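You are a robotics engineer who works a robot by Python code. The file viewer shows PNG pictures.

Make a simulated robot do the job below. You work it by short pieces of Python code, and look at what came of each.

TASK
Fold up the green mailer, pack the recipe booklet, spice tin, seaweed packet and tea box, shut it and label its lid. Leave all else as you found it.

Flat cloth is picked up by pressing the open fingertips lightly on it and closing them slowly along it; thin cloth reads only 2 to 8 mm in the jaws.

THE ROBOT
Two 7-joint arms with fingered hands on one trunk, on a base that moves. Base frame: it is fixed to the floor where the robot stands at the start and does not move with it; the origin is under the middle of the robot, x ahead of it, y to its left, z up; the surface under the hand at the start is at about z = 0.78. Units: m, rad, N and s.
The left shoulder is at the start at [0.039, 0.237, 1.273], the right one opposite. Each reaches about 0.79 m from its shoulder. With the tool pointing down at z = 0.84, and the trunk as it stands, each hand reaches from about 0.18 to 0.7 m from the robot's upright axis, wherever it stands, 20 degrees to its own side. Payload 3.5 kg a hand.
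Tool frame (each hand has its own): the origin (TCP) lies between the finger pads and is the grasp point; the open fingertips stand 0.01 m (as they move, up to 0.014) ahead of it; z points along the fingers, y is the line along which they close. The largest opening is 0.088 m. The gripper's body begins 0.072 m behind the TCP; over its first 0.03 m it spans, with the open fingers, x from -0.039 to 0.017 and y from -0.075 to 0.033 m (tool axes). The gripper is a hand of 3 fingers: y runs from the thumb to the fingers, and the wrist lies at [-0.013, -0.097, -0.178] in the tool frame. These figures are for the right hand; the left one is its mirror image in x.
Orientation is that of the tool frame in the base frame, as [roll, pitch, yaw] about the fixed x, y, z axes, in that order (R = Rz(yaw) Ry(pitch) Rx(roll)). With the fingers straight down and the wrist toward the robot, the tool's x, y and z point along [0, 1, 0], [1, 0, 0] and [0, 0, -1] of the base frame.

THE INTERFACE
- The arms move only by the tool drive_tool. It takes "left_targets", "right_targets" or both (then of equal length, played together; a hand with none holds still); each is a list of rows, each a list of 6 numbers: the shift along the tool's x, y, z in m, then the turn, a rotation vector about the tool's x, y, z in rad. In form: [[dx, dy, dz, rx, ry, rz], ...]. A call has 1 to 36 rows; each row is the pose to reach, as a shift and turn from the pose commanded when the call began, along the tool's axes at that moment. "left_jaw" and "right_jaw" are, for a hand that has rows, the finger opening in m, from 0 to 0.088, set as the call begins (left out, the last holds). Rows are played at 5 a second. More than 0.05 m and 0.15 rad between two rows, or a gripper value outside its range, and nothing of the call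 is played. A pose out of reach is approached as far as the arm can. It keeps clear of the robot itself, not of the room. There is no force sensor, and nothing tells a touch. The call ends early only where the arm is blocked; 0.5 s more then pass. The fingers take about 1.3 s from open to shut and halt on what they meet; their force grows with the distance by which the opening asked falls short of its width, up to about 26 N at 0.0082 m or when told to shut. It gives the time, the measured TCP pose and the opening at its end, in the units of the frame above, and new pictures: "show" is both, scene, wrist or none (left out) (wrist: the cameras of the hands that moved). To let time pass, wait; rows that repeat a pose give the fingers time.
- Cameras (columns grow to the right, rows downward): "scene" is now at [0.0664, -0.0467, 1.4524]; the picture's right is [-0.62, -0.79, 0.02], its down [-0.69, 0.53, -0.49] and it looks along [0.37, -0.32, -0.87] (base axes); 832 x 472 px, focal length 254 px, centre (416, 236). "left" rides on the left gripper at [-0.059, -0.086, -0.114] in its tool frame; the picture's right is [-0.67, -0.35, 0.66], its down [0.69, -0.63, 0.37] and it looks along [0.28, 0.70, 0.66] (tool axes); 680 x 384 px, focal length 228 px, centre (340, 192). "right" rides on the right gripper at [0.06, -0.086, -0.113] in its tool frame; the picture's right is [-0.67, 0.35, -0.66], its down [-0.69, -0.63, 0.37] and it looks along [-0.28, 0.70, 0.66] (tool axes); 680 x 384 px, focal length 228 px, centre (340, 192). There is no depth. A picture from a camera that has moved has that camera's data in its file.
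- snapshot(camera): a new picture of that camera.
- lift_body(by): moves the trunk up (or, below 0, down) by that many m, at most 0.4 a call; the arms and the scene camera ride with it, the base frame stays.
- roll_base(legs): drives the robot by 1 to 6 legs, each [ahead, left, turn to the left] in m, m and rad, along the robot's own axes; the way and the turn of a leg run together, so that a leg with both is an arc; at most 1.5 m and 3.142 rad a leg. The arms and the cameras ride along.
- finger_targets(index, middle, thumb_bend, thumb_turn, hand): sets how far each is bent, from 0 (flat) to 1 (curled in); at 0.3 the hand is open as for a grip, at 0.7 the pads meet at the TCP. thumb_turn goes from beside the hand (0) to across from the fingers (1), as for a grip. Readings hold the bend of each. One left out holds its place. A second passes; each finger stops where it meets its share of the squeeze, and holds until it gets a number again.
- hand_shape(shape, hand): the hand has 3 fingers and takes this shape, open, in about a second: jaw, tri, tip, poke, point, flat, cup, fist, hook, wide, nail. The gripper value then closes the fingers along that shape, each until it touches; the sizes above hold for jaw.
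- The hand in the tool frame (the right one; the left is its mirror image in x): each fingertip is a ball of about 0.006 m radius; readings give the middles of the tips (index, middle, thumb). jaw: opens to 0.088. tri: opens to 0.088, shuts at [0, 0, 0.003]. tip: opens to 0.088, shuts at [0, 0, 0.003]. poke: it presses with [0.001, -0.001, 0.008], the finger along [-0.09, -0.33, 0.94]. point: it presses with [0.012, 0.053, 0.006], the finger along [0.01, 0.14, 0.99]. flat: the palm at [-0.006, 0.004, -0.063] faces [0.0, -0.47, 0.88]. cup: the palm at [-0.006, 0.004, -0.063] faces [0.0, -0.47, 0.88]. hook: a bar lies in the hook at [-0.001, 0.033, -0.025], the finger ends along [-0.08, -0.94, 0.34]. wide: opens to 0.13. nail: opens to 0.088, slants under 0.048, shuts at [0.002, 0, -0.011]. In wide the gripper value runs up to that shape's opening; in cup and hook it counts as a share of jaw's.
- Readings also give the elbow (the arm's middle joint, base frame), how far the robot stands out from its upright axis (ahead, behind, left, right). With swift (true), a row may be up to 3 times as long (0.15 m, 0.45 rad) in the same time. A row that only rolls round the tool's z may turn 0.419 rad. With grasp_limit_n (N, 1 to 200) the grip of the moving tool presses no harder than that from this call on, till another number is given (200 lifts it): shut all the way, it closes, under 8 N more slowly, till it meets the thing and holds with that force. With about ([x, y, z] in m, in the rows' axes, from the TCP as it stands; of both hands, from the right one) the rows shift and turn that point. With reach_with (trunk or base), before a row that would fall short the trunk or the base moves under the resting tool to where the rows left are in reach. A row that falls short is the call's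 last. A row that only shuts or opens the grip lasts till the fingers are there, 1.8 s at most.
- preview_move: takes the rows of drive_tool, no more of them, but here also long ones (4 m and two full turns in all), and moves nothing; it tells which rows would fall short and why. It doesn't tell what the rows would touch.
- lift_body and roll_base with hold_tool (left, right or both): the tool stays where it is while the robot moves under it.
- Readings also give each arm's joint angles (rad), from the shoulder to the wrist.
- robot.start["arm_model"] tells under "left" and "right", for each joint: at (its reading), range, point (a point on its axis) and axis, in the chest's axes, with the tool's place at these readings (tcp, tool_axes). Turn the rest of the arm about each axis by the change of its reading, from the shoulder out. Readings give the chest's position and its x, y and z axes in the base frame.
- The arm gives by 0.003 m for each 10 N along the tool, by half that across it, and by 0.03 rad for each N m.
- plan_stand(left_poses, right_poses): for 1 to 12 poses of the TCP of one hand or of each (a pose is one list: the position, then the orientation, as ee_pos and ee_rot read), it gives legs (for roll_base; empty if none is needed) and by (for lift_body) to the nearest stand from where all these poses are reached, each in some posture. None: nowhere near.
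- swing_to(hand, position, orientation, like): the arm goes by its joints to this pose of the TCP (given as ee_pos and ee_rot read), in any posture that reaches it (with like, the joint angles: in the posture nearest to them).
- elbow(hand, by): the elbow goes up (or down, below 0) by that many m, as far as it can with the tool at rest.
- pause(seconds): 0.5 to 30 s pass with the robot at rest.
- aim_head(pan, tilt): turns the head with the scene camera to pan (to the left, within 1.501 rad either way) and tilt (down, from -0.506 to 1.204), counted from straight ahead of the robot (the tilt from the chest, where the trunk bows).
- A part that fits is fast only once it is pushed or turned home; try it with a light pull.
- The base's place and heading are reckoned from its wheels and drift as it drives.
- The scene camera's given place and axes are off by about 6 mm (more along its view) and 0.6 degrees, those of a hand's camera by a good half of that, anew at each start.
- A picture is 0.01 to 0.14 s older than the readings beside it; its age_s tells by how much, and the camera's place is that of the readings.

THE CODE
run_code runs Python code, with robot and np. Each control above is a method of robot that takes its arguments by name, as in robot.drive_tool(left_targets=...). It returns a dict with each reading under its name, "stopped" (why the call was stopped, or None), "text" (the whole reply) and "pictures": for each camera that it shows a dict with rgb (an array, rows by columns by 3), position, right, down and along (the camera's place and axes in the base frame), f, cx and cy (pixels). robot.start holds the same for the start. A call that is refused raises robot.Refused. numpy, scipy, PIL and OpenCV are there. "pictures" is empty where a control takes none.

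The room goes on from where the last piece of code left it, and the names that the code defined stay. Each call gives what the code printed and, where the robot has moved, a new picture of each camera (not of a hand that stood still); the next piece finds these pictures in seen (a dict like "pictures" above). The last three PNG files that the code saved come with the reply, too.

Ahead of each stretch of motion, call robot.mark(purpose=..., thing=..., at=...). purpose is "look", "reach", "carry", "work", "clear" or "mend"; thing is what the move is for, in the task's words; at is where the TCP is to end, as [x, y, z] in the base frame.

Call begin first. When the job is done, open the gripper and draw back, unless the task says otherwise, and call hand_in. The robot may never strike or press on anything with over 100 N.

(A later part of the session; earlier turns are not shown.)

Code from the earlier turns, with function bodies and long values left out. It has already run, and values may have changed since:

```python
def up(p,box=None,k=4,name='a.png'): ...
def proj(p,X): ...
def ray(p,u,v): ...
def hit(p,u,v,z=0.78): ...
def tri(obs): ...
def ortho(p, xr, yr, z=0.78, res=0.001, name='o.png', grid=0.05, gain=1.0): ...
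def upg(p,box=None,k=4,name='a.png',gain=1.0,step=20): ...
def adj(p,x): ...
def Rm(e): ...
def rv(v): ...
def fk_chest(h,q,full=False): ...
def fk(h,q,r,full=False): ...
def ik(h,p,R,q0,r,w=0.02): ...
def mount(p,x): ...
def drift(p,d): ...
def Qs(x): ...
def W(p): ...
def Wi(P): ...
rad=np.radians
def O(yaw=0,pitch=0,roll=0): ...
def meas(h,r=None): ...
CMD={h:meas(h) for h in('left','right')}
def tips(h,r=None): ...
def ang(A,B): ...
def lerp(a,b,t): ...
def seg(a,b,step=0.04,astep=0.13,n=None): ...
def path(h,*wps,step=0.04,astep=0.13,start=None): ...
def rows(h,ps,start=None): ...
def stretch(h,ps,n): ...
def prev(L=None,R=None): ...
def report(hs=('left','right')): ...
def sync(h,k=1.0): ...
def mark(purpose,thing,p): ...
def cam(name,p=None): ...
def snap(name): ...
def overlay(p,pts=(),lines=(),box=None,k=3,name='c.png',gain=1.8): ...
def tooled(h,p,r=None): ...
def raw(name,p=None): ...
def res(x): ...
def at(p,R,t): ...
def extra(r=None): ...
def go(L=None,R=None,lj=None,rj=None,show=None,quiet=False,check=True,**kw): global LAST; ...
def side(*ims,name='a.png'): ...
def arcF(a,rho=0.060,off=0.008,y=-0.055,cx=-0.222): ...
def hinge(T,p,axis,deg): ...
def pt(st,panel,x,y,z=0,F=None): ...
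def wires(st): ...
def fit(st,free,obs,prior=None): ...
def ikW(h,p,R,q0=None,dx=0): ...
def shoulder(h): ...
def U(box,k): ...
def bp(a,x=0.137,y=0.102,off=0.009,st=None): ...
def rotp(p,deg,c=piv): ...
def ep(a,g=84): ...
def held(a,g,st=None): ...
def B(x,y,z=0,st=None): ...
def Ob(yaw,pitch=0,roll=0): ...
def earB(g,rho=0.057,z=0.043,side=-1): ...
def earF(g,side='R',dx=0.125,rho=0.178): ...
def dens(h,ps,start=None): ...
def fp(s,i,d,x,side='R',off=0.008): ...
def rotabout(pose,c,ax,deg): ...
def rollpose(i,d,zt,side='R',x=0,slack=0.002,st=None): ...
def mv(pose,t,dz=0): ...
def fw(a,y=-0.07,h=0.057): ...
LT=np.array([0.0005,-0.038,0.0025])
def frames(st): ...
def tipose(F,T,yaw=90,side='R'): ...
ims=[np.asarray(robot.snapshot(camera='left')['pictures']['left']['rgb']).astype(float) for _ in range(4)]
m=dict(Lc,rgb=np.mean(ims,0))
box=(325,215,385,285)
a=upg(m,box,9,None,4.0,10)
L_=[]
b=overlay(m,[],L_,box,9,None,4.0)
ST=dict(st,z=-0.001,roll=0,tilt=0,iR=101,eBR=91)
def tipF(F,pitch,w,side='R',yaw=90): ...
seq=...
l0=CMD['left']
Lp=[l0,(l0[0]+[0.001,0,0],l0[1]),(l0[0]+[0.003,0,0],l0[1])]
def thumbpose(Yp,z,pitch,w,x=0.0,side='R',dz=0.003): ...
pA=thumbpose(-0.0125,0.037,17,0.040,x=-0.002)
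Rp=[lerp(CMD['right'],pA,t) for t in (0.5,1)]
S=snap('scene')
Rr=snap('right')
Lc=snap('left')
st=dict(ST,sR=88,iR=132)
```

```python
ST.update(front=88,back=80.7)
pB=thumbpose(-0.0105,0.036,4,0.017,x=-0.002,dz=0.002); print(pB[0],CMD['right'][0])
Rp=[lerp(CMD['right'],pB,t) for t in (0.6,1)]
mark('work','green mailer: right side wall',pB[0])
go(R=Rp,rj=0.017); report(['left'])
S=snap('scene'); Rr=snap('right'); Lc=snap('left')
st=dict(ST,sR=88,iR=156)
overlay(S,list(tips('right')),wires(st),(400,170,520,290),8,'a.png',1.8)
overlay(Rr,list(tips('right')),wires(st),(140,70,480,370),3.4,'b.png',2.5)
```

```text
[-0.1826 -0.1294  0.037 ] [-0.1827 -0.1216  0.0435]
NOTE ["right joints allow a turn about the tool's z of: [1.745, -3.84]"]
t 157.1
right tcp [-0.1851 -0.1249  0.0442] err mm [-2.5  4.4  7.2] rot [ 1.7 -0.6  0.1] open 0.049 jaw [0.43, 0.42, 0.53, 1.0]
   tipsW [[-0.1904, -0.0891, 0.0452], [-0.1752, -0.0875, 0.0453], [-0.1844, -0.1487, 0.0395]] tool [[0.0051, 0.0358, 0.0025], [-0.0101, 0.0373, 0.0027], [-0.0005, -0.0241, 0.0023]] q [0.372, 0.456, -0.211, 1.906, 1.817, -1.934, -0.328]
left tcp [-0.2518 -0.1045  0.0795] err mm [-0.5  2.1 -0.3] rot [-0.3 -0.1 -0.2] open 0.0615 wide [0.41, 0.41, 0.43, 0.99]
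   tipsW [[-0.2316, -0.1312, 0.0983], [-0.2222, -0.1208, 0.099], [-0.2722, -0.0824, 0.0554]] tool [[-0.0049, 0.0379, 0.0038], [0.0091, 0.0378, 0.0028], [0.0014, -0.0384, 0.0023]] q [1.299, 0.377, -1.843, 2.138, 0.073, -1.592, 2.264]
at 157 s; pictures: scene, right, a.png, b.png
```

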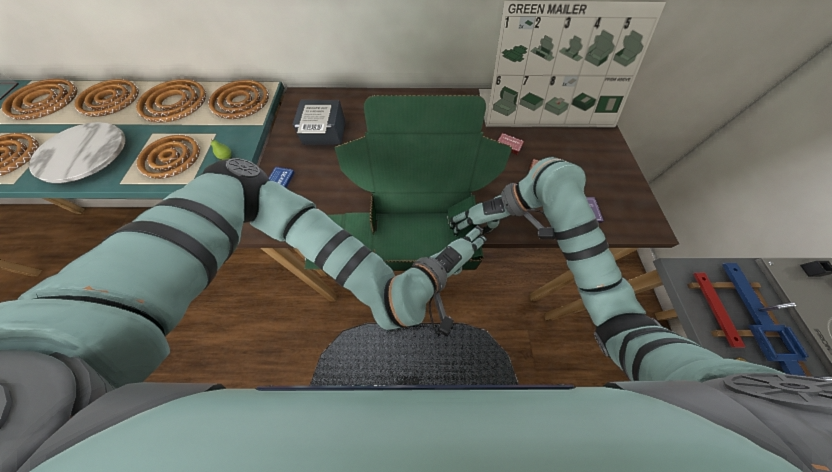

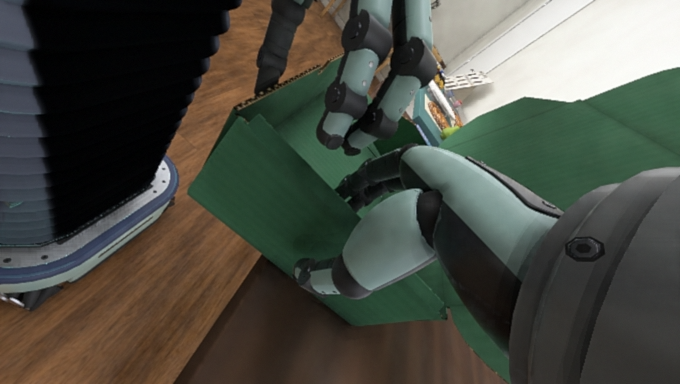

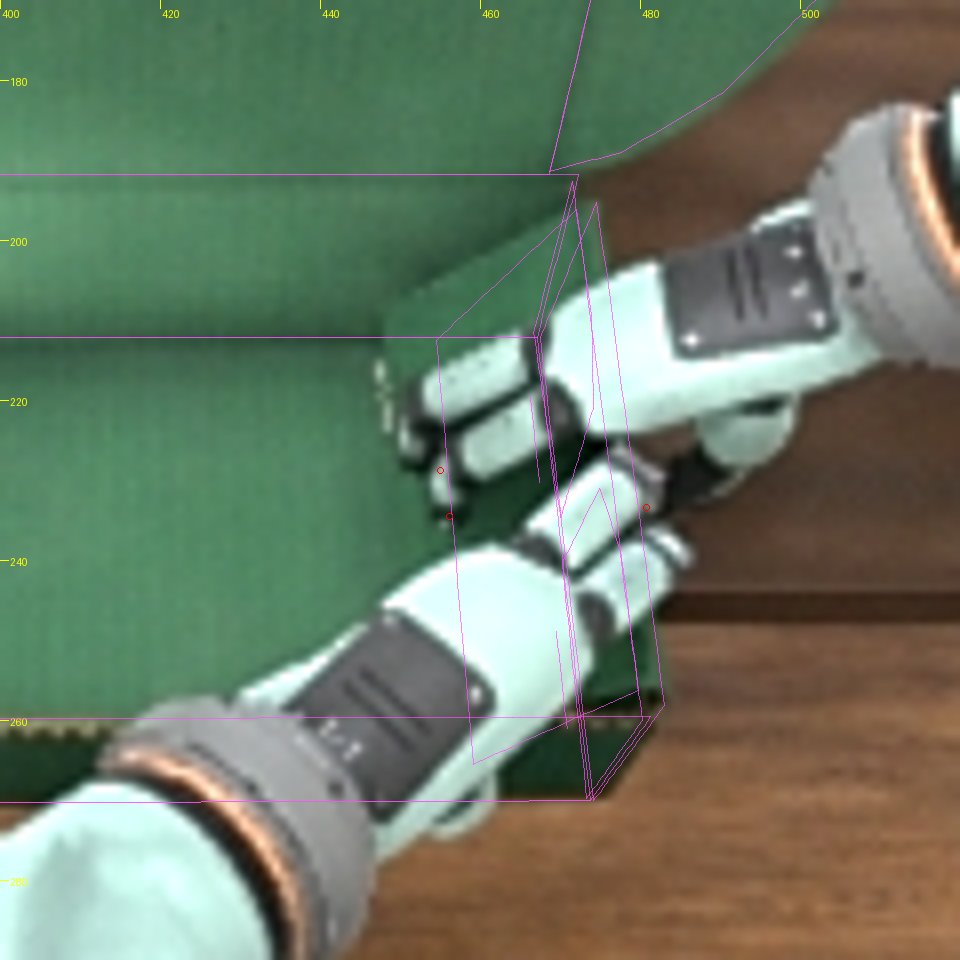

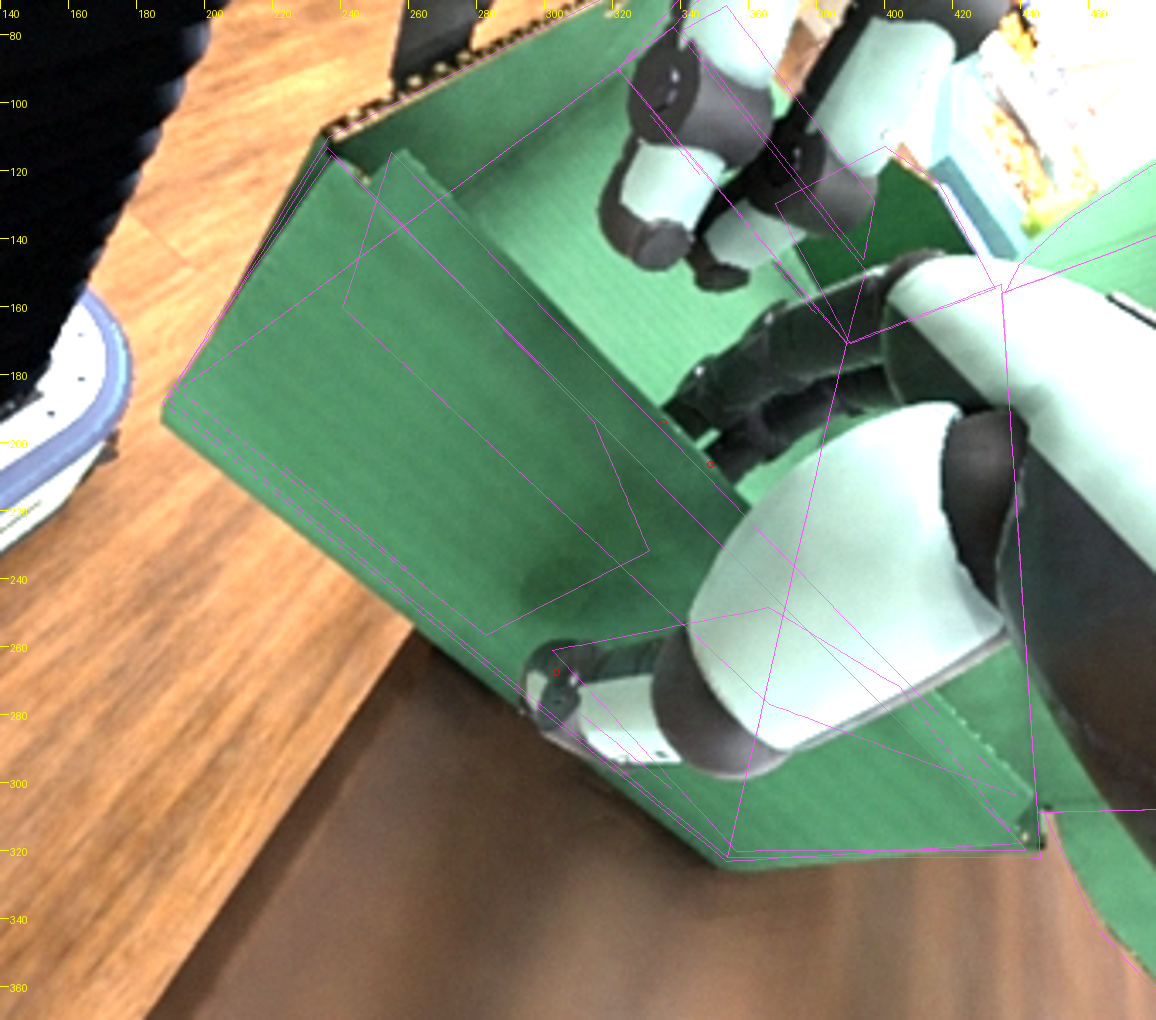

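```python
ST.update(sR=89,iR=135)
sync('left',0.5)
l0=CMD['left']
seq=[(l0[0]+[-0.02,0.006,0.0],l0[1]),at(B(-0.113,0.06,0.052),Ob(-35,35),LT),at(B(-0.110,0.172,0.046),Ob(-25,35),LT)]
seq+=[at(earF(g,'L',dx=0.127),Ob(y,p),LT) for g,y,p in [(3,-25,35),(25,-30,35),(48,-36,35),(70,-42,33),(92,-45,28),(113,-42,18),(133,-36,9),(153,-30,2)]]
Lp=dens('left',seq); print(len(Lp))
for p,R in Lp: print(np.round(p+R@LT-B(0,0,0),3),np.round(p+R@[0.002,0.038,0.003]-B(0,0,0),3))
print(prev(L=Lp))
```

```text
18
[-0.111 -0.068  0.057] [-0.066 -0.111  0.1  ]
[-0.112 -0.025  0.055] [-0.064 -0.065  0.098]
[-0.113  0.017  0.054] [-0.062 -0.02   0.097]
[-0.113  0.059  0.052] [-0.061  0.025  0.095]
[-0.113  0.097  0.05 ] [-0.058  0.066  0.093]
[-0.112  0.134  0.048] [-0.056  0.106  0.091]
[-0.111  0.171  0.046] [-0.053  0.147  0.089]
[-0.09   0.178  0.046] [-0.032  0.153  0.089]
[-0.067  0.176  0.047] [-0.012  0.147  0.09 ]
[-0.046  0.166  0.048] [0.005 0.13  0.091]
[-0.032  0.149  0.048] [0.017 0.107 0.089]
[-0.025  0.127  0.049] [0.024 0.081 0.084]
[-0.026  0.117  0.05 ] [0.026 0.07  0.079]
[-0.028  0.106  0.051] [0.027 0.059 0.074]
[-0.033  0.097  0.051] [0.026 0.052 0.068]
[-0.038  0.087  0.052] [0.024 0.045 0.063]
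[-0.046  0.08   0.051] [0.019 0.04  0.058]
[-0.054  0.072  0.051] [0.013 0.036 0.053]
every row is in reach
left fingertips at the last pose, as now bent (base frame): [[0.201, -0.295, 0.836], [0.209, -0.284, 0.837], [0.142, -0.246, 0.835]]
at 159 s; pictures: scene
```

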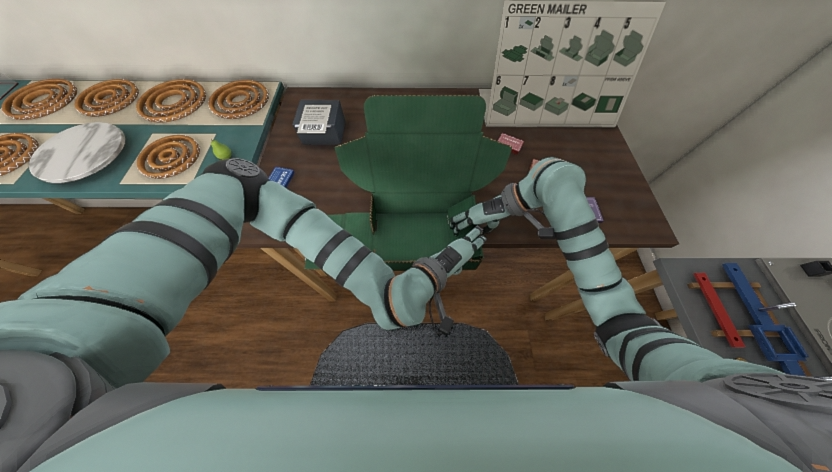

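```python
mark('reach','green mailer: left front ear',Lp[6][0])
go(L=Lp[:7]); report(['right'])
S=snap('scene'); Rr=snap('right'); Lc=snap('left')
overlay(S,list(tips('left')),wires(ST),(280,90,540,290),4.5,'a.png',1.8)
overlay(Rr,list(tips('right')),wires(ST),(140,40,480,370),3.2,'b.png',2.2)
overlay(Lc,list(tips('left')),wires(ST),None,2,'c.png',2)
```

```text
NOTE ["left joints allow a turn about the tool's z of: [2.094, -0.524]"]
t 161.9
left tcp [-0.2663  0.149   0.07  ] err mm [-1.   1.   1.2] rot [-0.2  0.2  0. ] open 0.0651 wide [0.41, 0.41, 0.4, 0.99]
   tipsW [[-0.2381, 0.1307, 0.0886], [-0.2328, 0.1437, 0.0893], [-0.2924, 0.1612, 0.0454]] tool [[-0.0049, 0.0379, 0.0038], [0.0091, 0.0378, 0.0028], [0.0003, -0.0377, 0.0037]] q [1.075, 1.073, -2.136, 2.501, -0.358, -1.758, 2.51]
right tcp [-0.1843 -0.1257  0.0424] err mm [-1.7  3.6  5.4] rot [ 1.5 -0.5  0.1] open 0.0491 jaw [0.43, 0.42, 0.53, 1.0]
   tipsW [[-0.1896, -0.0899, 0.0433], [-0.1744, -0.0883, 0.0434], [-0.1836, -0.1495, 0.0378]] tool [[0.0051, 0.0358, 0.0025], [-0.0101, 0.0373, 0.0027], [-0.0005, -0.0241, 0.0023]] q [0.368, 0.452, -0.213, 1.899, 1.812, -1.934, -0.335]
at 162 s; pictures: scene, left, a.png, b.png, c.png
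```

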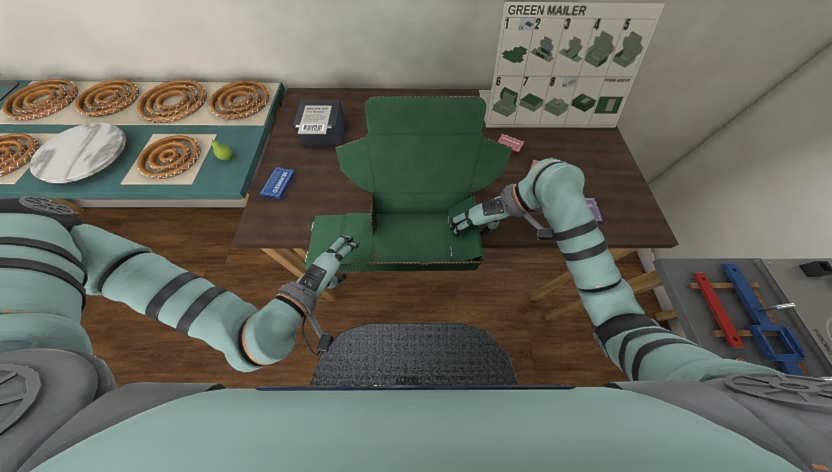

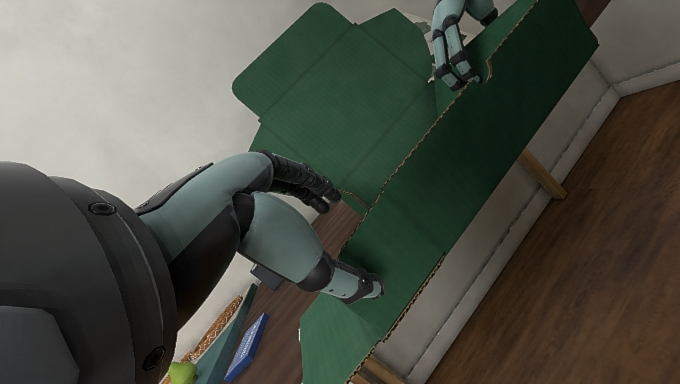

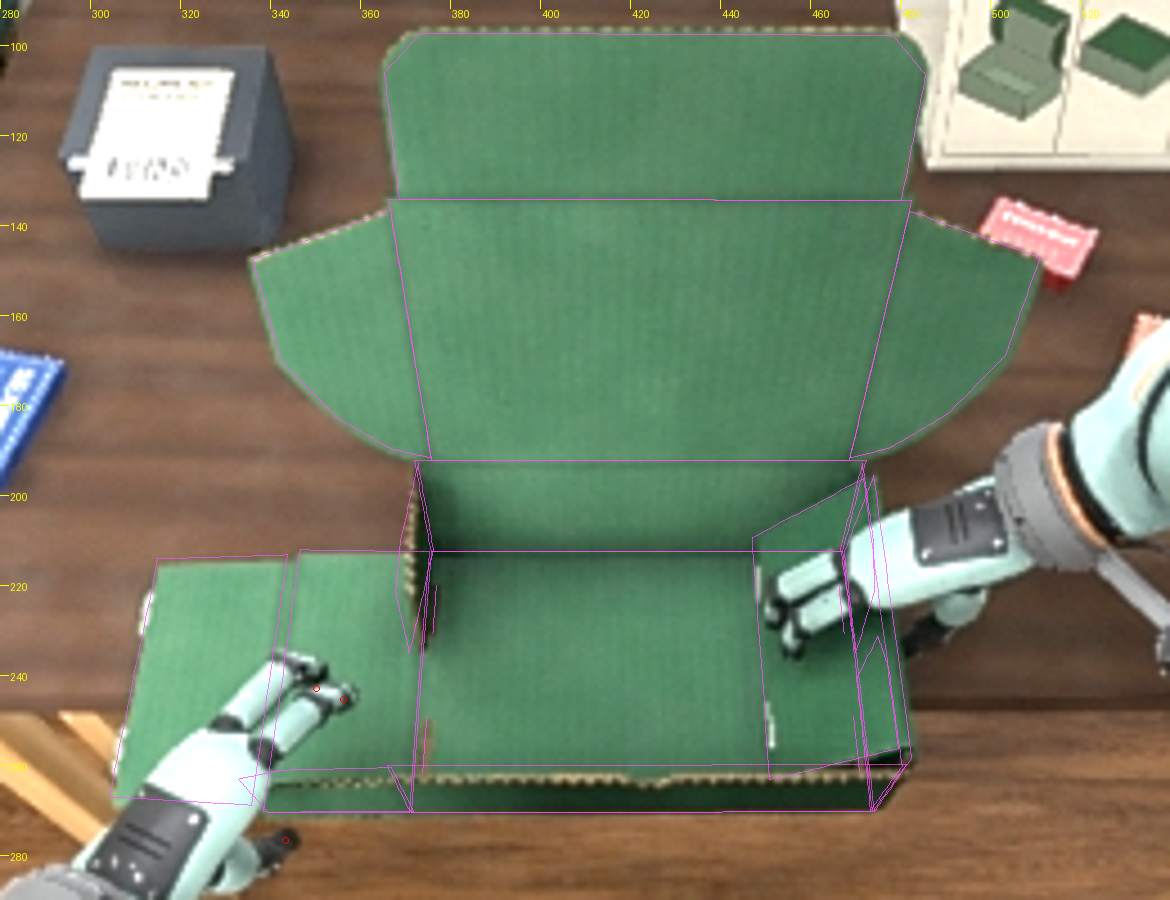

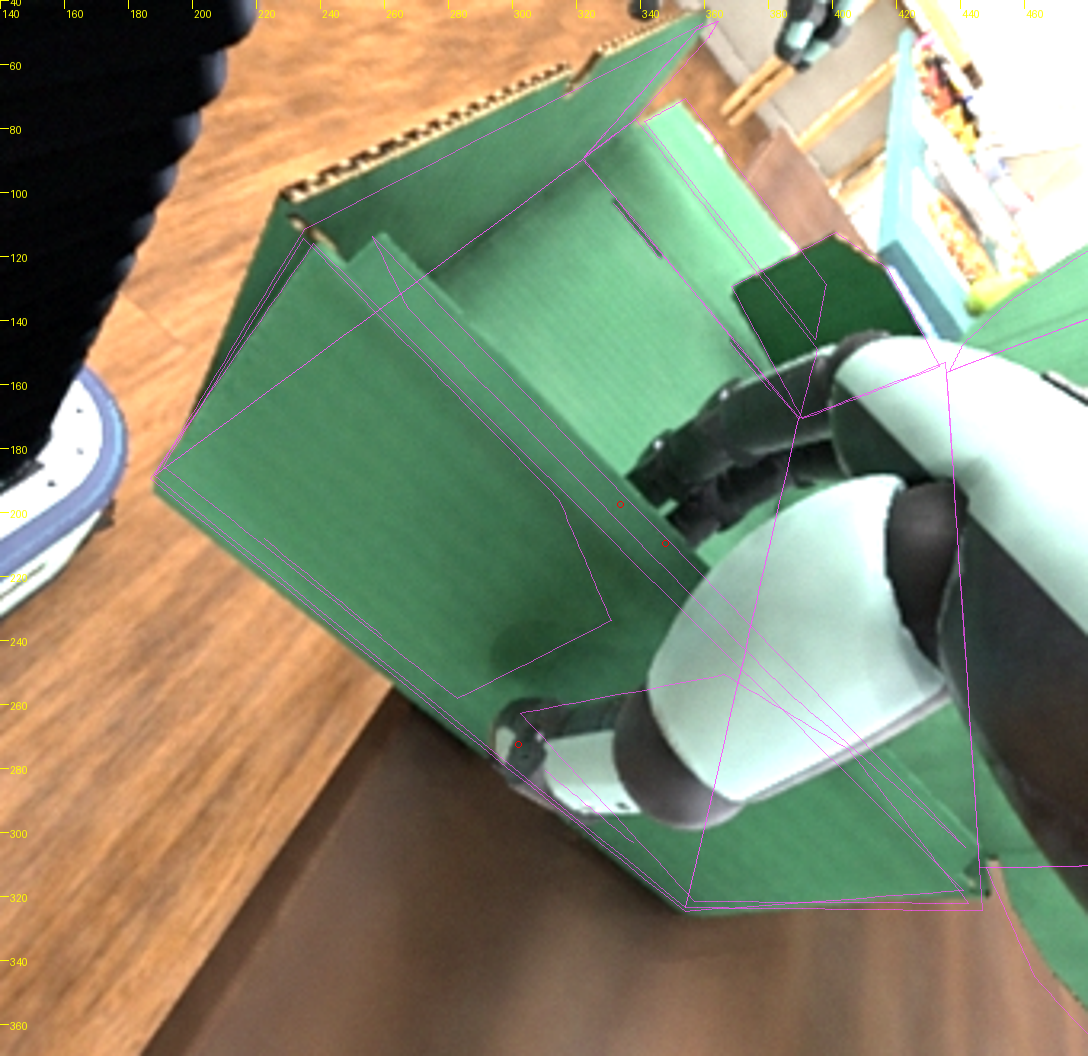

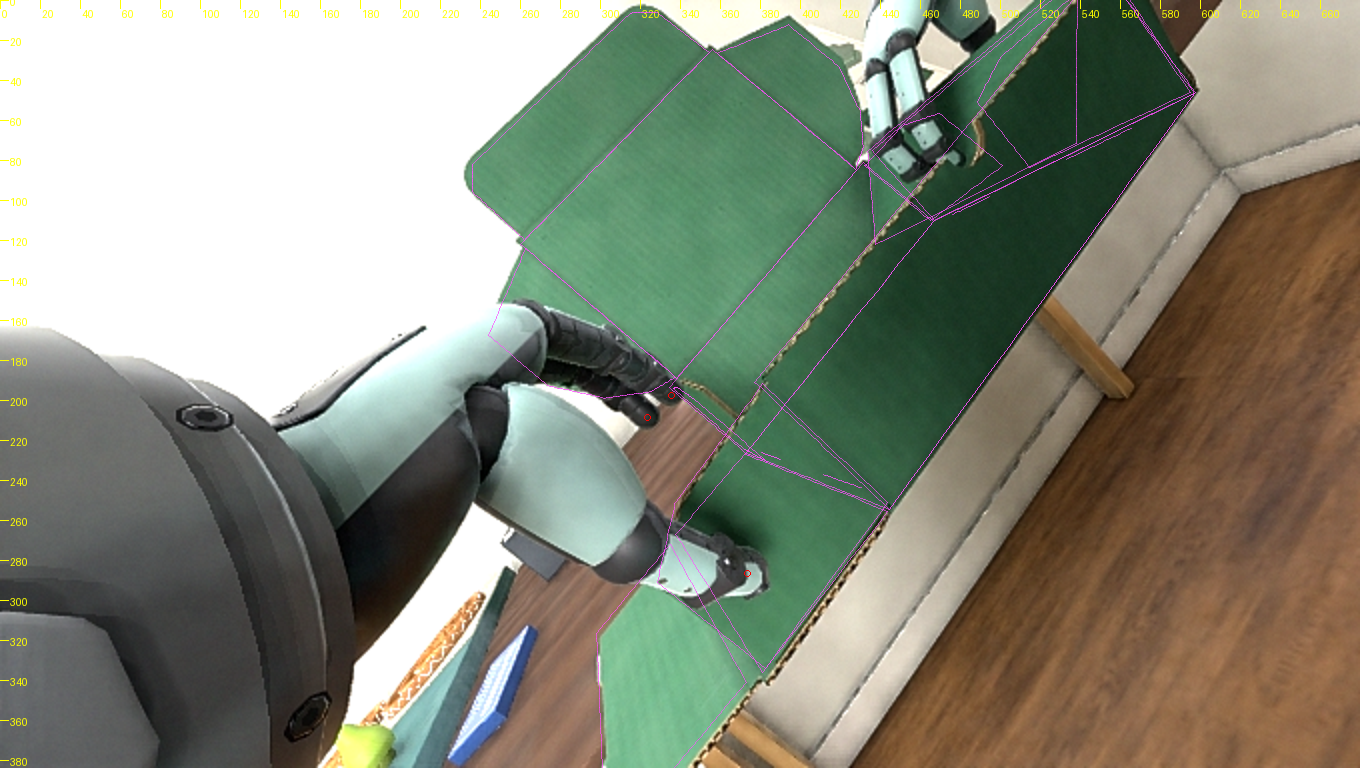

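```python
ST.update(front=83,iR=139,eBL=88)
eF=lambda g,a:pt(dict(ST,eFL=g,front=a),'eFL',-0.127,0.178,-0.0095)
seq=[at(eF(g,a),Ob(y,p),LT) for g,a,y,p in [(3,84,-25,35),(25,86,-30,35),(48,86,-36,35),(70,85,-42,33),(92,84,-45,28),(113,83,-42,18),(133,83,-36,9),(153,83,-30,2)]]
Lp=dens('left',seq); print(len(Lp))
mark('work','green mailer: left front ear',Lp[-1][0])
go(L=Lp); report(['right'])
S=snap('scene'); Rr=snap('right'); Lc=snap('left')
st=dict(ST,eFL=155)
overlay(S,list(tips('left')),wires(st),(280,90,540,290),4.5,'a.png',1.8)
overlay(Rr,list(tips('left')),wires(st),(140,0,480,370),3,'b.png',2.2)
overlay(Lc,list(tips('left')),wires(st),None,2,'c.png',2)
```

```text
11
NOTE ["left joints allow a turn about the tool's z of: [4.014, -0.698]"]
t 165.5
left tcp [-0.2006  0.0416  0.0536] err mm [ 0.1 -1.   0.6] rot [ 0.1  0.1 -0.1] open 0.0657 wide [0.41, 0.41, 0.39, 0.99]
   tipsW [[-0.1701, 0.0185, 0.051], [-0.1632, 0.0307, 0.052], [-0.2343, 0.0613, 0.0492]] tool [[-0.0049, 0.0379, 0.0038], [0.0091, 0.0378, 0.0028], [0.0003, -0.0392, 0.0032]] q [1.724, 0.663, -2.058, 2.224, 0.668, -1.201, 2.309]
right tcp [-0.1838 -0.1298  0.0372] err mm [-1.2 -0.4  0.2] rot [ 0.2 -0.3 -0.5] open 0.0357 jaw [0.5, 0.52, 0.55, 1.0]
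   tipsW [[-0.1889, -0.1015, 0.0367], [-0.1735, -0.1036, 0.0366], [-0.1837, -0.1506, 0.0337]] tool [[0.0052, 0.0282, 0.0025], [-0.0102, 0.0261, 0.0026], [-0.0002, -0.021, 0.002]] q [0.365, 0.454, -0.22, 1.897, 1.791, -1.939, -0.328]
at 166 s; pictures: scene, right, left, a.png, b.png, c.png
```

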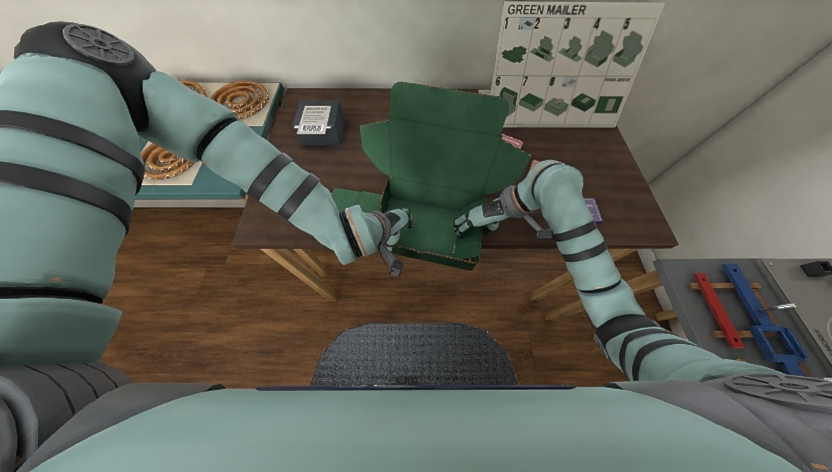

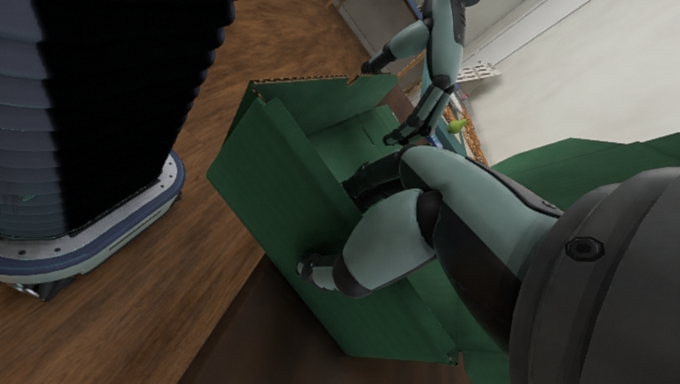

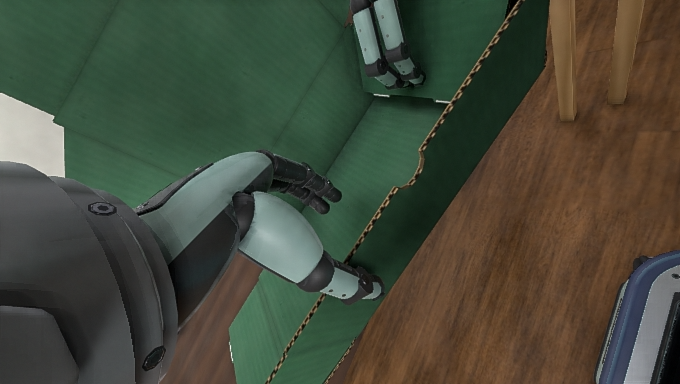

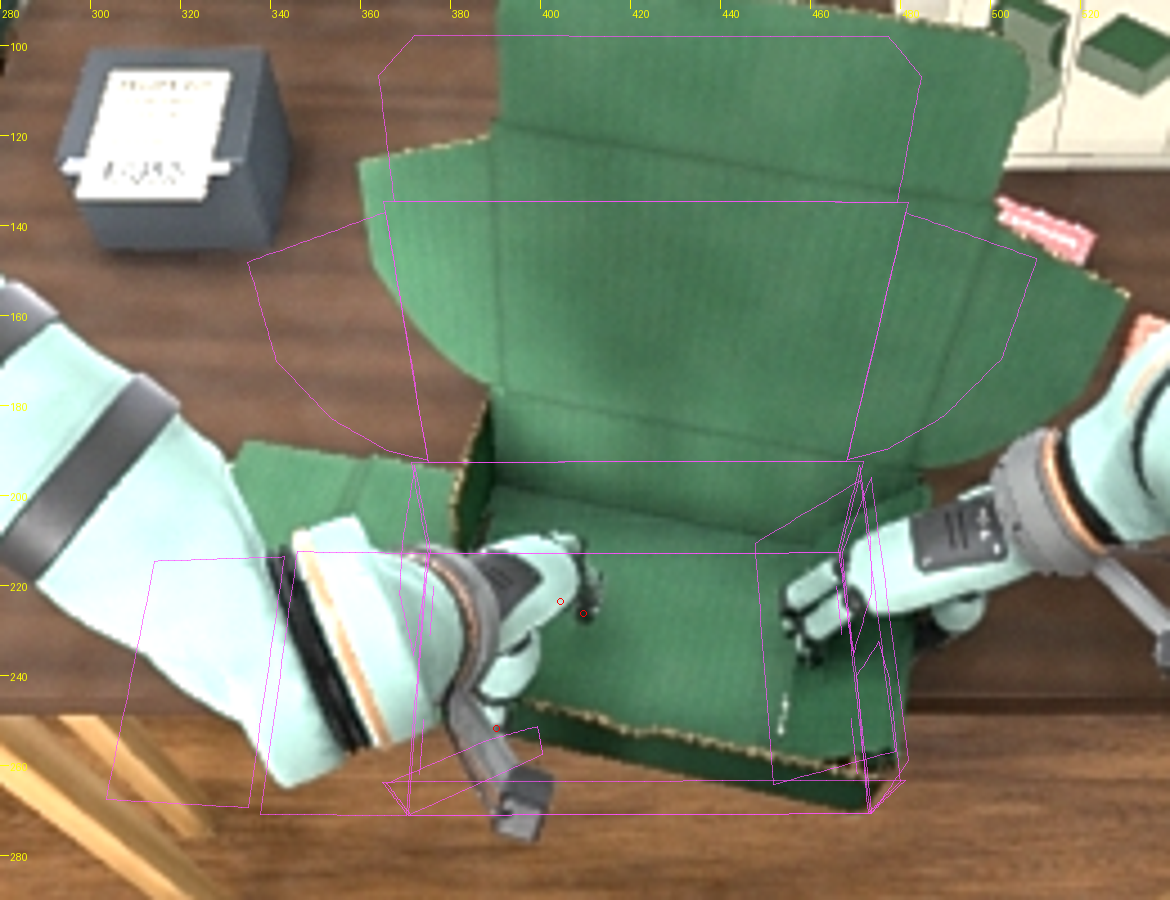

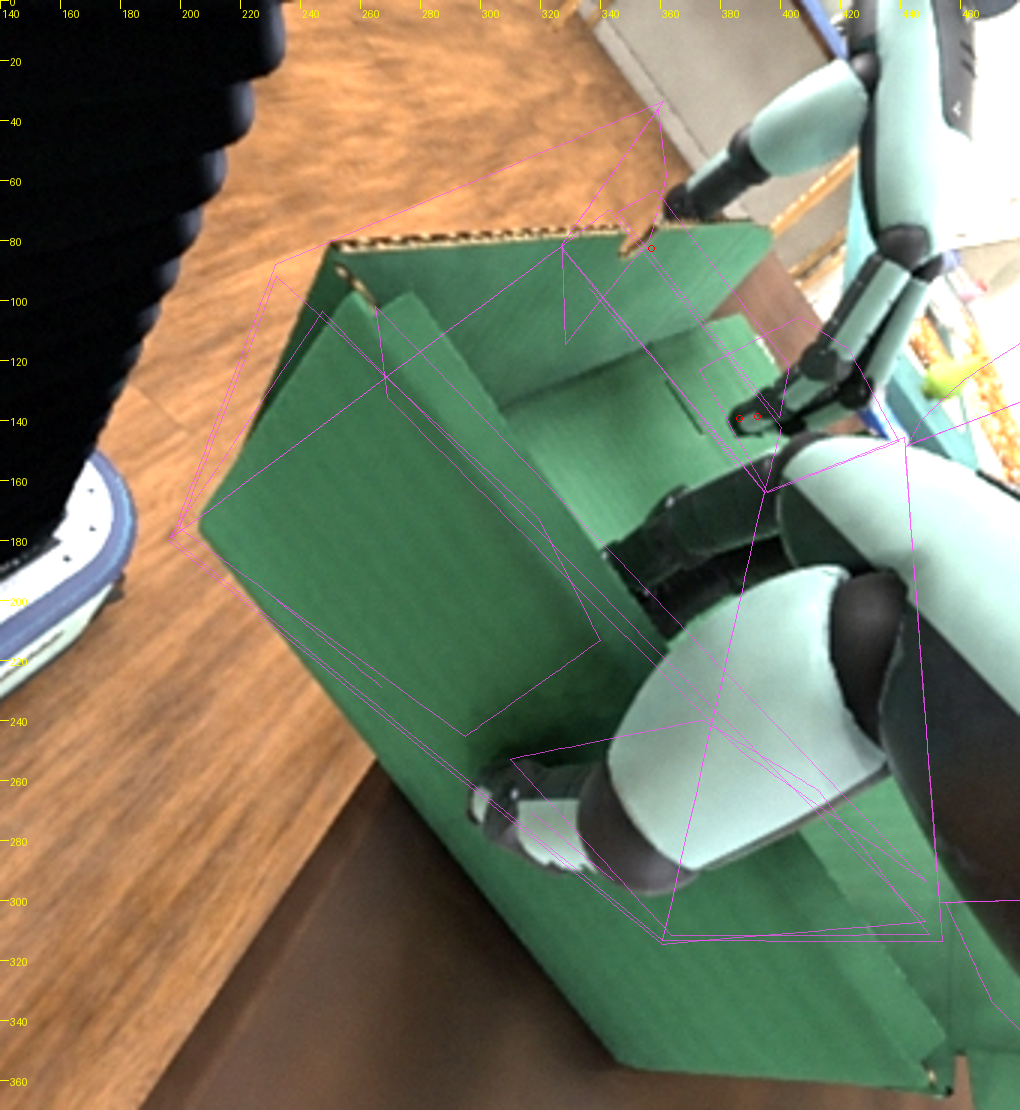

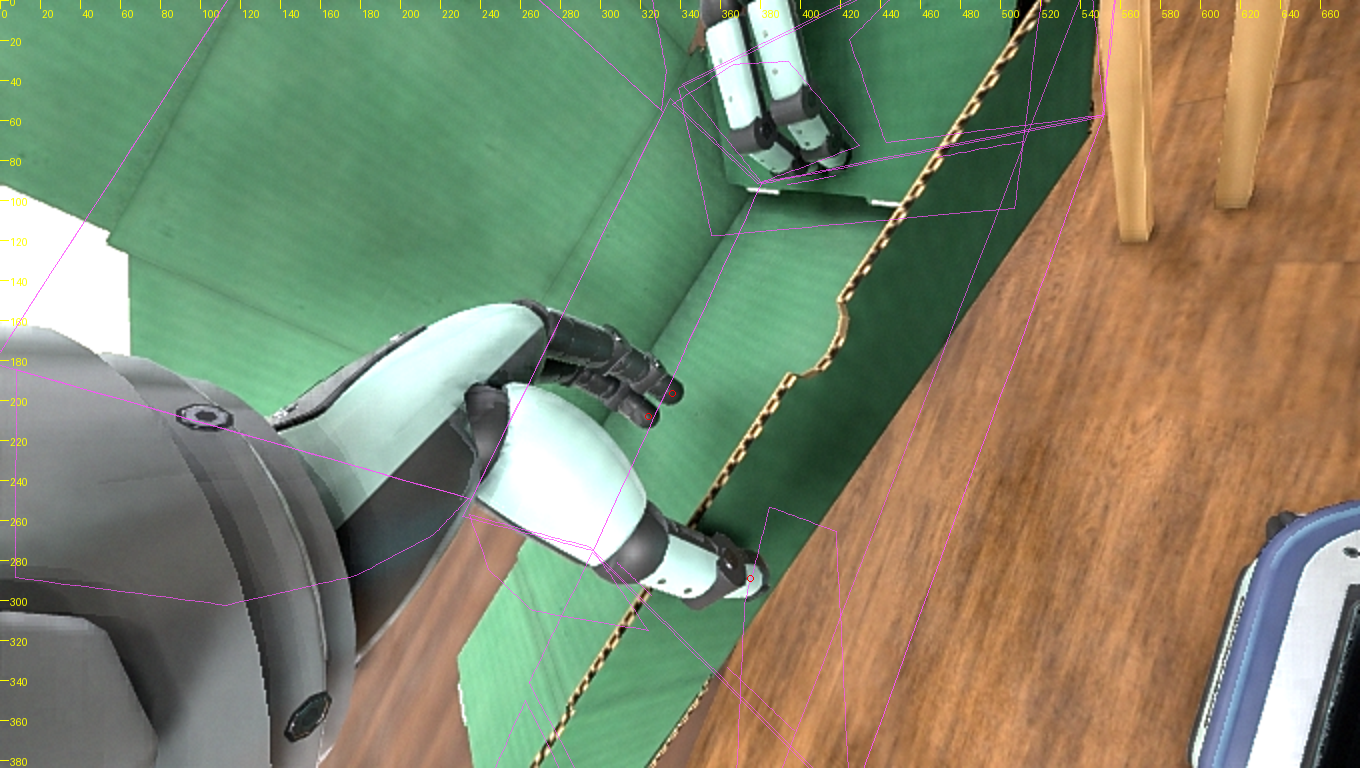

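```python
uS=U((280,90,540,290),4.5); uR=U((140,0,480,370),3)
obs=[(S,uS(358,162),'dL',0.278,0.178),(S,uS(1130,294),'dR',0.278,-0.178),(S,uS(492,120),'lid',0.308,0.1125),(S,uS(243,441),'iL',0.073,0.279),(S,uS(862,810),'front',-0.0807,-0.1215),(S,uS(893,775),'front',-0.1547,-0.1215),(S,uS(490,390),'back',0.1547,0.1215),
 (Rr,uR(198,524),'sR',-0.0807,-0.1225),(Rr,uR(358,291),'sR',-0.0807,-0.198),(Rr,uR(622,1062),'sR',0.0807,-0.1225),(Rr,uR(331,243),'front',-0.1547,-0.1215),(Rr,uR(952,1092),'back',0.1547,-0.1215),(Rr,uR(412,293),'iR',-0.077,-0.205),
 (Lc,np.array([364.5,91.5]),'iR',0.073,-0.279),(Lc,np.array([54,120]),'lid',0.308,0.1125)]
st=fit(dict(ST,yaw=-12,iR=150,x=-0.16),['x','y','z','yaw','roll','tilt','sR','iR','back','front'],obs)
overlay(Rr,list(tips('right')),wires(st),(140,0,480,380),3,'b.png',2.5)
overlay(Lc,list(tips('right')),wires(st),(280,0,580,200),4,'c.png',2.5)
```

```text
{'x': -0.1547, 'y': -0.0254, 'z': 0.0015, 'yaw': -13.0406, 'roll': 0.0997, 'tilt': 0.6074, 'sR': 87.9749, 'iR': 144.5746, 'back': 82.6185, 'front': 83.0393} res [ 0.3  0.5 -0.4 -0.4 -0.3  1.4  0.  -1.2 -0.9  0.1 -1.2 -0.1 -0.4 -0.9  0.4 -2.4 -0.4 -0.7  2.  -0.8 -0.1  0.1 -1.1  4.3 -0.4  0.8  0.5  2.  -1.2  2.1]
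at 166 s; pictures: b.png, c.png
```

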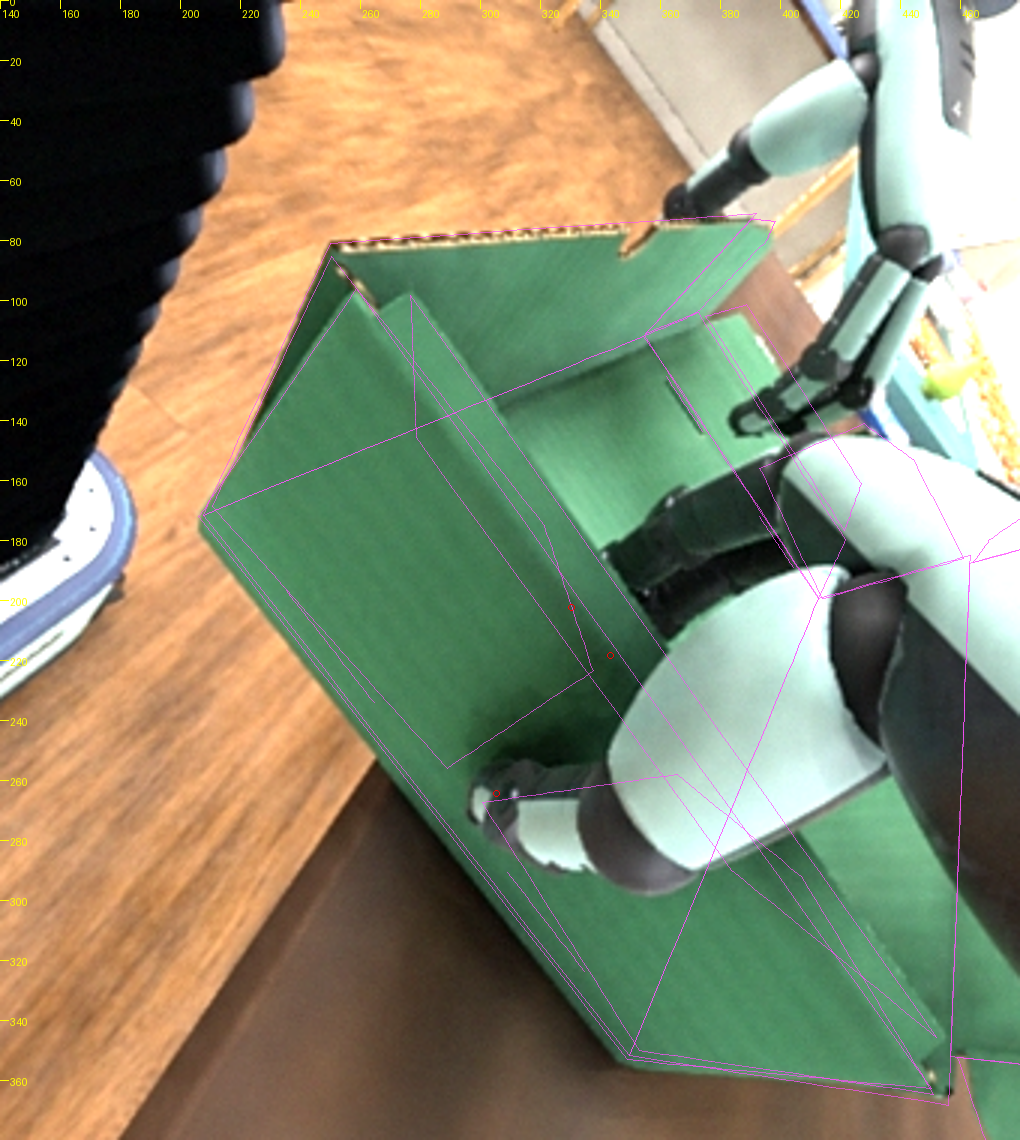

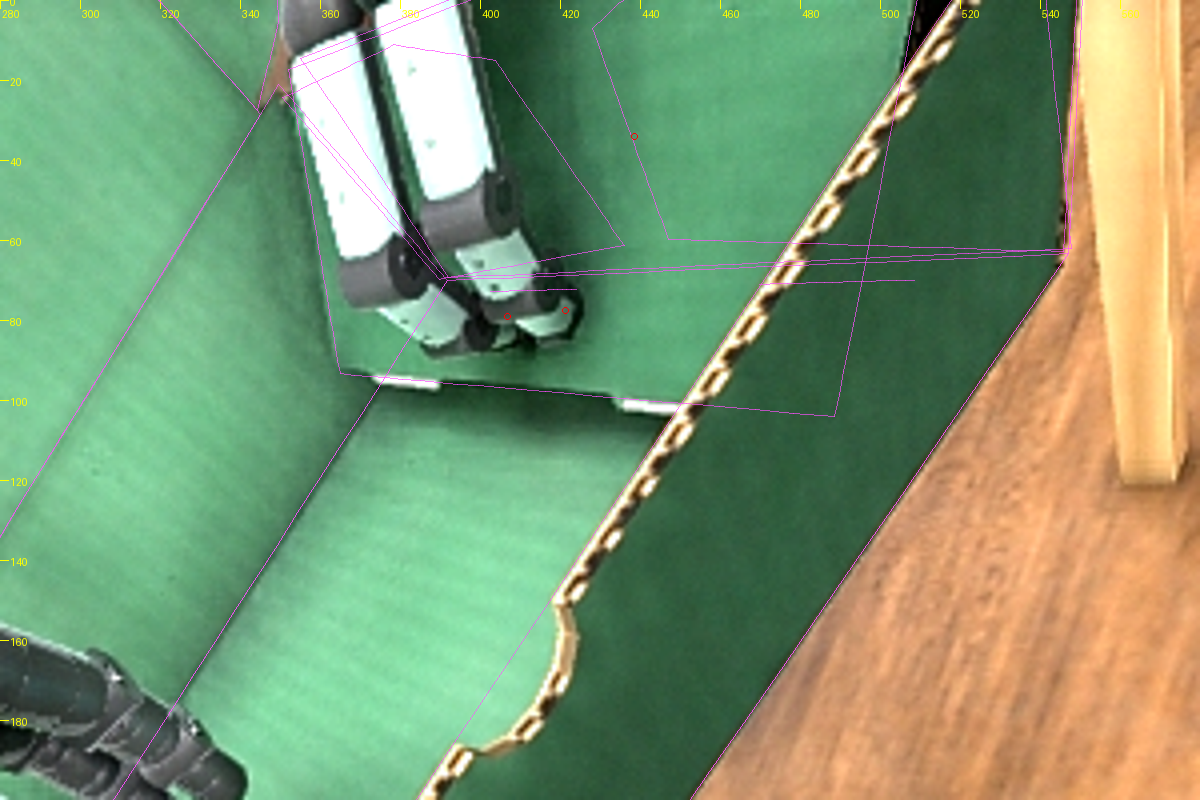

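```python
ST=dict(st,z=-0.0005,roll=0,tilt=0)
obs=[(S,uS(455,548),'eBL',0.136,0.196),(S,uS(458,490),'eBL',0.149,0.172)]
_=fit(ST,['eBL'],obs); ST['eBL']=_['eBL']
sync('left',0.5); l0=CMD['left']
G=pt(ST,'eBL',0.0807+0.042,0.12+0.056); Rg=Ob(-80,10); print(G,B(0,0,0))
seq=[(l0[0]+[-0.005,0.002,0.02],l0[1]),(l0[0]+[0.005,0.008,0.055],Ob(-26,4)),(G+[-0.025,-0.008,0.065],Ob(-62,8)),(G+[-0.003,0,0.04],Rg),(G,Rg)]
Lp=dens('left',seq); print(len(Lp))
Q=rv([0,0,rad(ST['yaw'])]).T
for p,R in Lp: print(np.round(Q@(p+R@[0,-0.028,0.003]-B(0,0,0)),3),np.round(Q@(p+R@[0.002,0.028,0.003]-B(0,0,0)),3),np.round(Q@(p+R@[0.013,-0.097,-0.178]-B(0,0,0)),3))
print(prev(L=Lp))
```

```text
{'eBL': 92.1756} res [ 0.6 -7.9  2.1 -6. ]
[-0.0983  0.0825  0.0483] [-0.1547 -0.0254 -0.0005]
12
[-0.092  0.064  0.07 ] [-0.038  0.05   0.072] [-0.16   0.098  0.248]
[-0.087  0.07   0.087] [-0.034  0.052  0.09 ] [-0.155  0.111  0.264]
[-0.082  0.076  0.104] [-0.031  0.054  0.108] [-0.149  0.124  0.28 ]
[-0.067  0.087  0.104] [-0.019  0.059  0.109] [-0.13   0.145  0.279]
[-0.052  0.098  0.105] [-0.008  0.064  0.111] [-0.109  0.165  0.278]
[-0.036  0.109  0.106] [0.003 0.069 0.112] [-0.086  0.184  0.278]
[-0.021  0.119  0.106] [0.013 0.075 0.113] [-0.062  0.201  0.277]
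[-0.005  0.129  0.107] [0.023 0.081 0.115] [-0.037  0.217  0.277]
[0.004 0.134 0.098] [0.027 0.083 0.107] [-0.019  0.227  0.267]
[0.014 0.139 0.09 ] [0.031 0.086 0.099] [-0.001  0.236  0.257]
[0.023 0.144 0.081] [0.035 0.09  0.091] [0.019 0.244 0.247]
[0.026 0.145 0.041] [0.037 0.091 0.051] [0.021 0.245 0.207]
every row is in reach
left fingertips at the last pose, as now bent (base frame): [[0.27, -0.277, 0.835], [0.284, -0.28, 0.836], [0.288, -0.203, 0.823]]
at 166 s; pictures: scene
```

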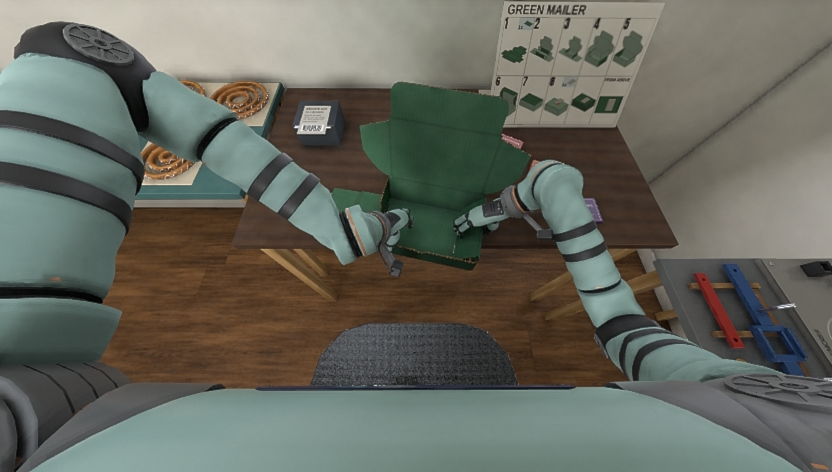

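```python
mark('reach','green mailer: left back ear',G)
go(L=Lp)
sync('left',0.7)
go(L=[CMD['left']],lj=0.0); report(['right'])
S=snap('scene'); Rr=snap('right'); Lc=snap('left')
overlay(S,list(tips('left')),wires(ST),(300,70,560,290),4.5,'a.png',1.8)
overlay(Lc,list(tips('left')),wires(ST),None,2,'c.png',2)
```

```text
NOTE ["left joints allow a turn about the tool's z of: [4.538, -2.443]"]
t 168.4
left tcp [-0.0987  0.0828  0.0483] err mm [-0.4  0.3 -0. ] rot [ 0.1  0.1 -0.4] open 0.0664 wide [0.41, 0.41, 0.39, 0.99]
   tipsW [[-0.1059, 0.0452, 0.0511], [-0.0919, 0.0446, 0.0521], [-0.0962, 0.1208, 0.0384]] tool [[-0.0049, 0.0379, 0.0038], [0.0091, 0.0378, 0.0028], [0.0003, -0.0392, 0.0032]] q [1.649, 0.791, -2.086, 1.489, -0.131, 0.597, 1.107]
NOTE ["left joints allow a turn about the tool's z of: [4.538, -2.443]"]
t 171.5
left tcp [-0.0988  0.083   0.0486] err mm [-0.2  0.3  0.3] rot [0.1 0.  0.2] open 0.0 wide [0.71, 0.72, 0.69, 1.0]
   tipsW [[-0.1042, 0.0822, 0.046], [-0.0903, 0.0816, 0.047], [-0.098, 0.0916, 0.0439]] tool [[-0.0054, 0.0006, 0.0028], [0.0085, 0.0007, 0.0017], [0.0003, -0.0093, 0.0032]] q [1.651, 0.792, -2.089, 1.496, -0.129, 0.588, 1.112]
right tcp [-0.1839 -0.1293  0.0371] err mm [-1.2  0.1  0.1] rot [ 0.3 -0.2  0.2] open 0.033 jaw [0.52, 0.53, 0.57, 1.0]
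   tipsW [[-0.1901, -0.1026, 0.0362], [-0.1745, -0.1024, 0.0365], [-0.1834, -0.148, 0.0338]] tool [[0.006, 0.0266, 0.0029], [-0.0096, 0.0267, 0.0026], [-0.0003, -0.0189, 0.0019]] q [0.363, 0.452, -0.22, 1.892, 1.792, -1.939, -0.339]
at 172 s; pictures: scene, left, a.png, c.png
```

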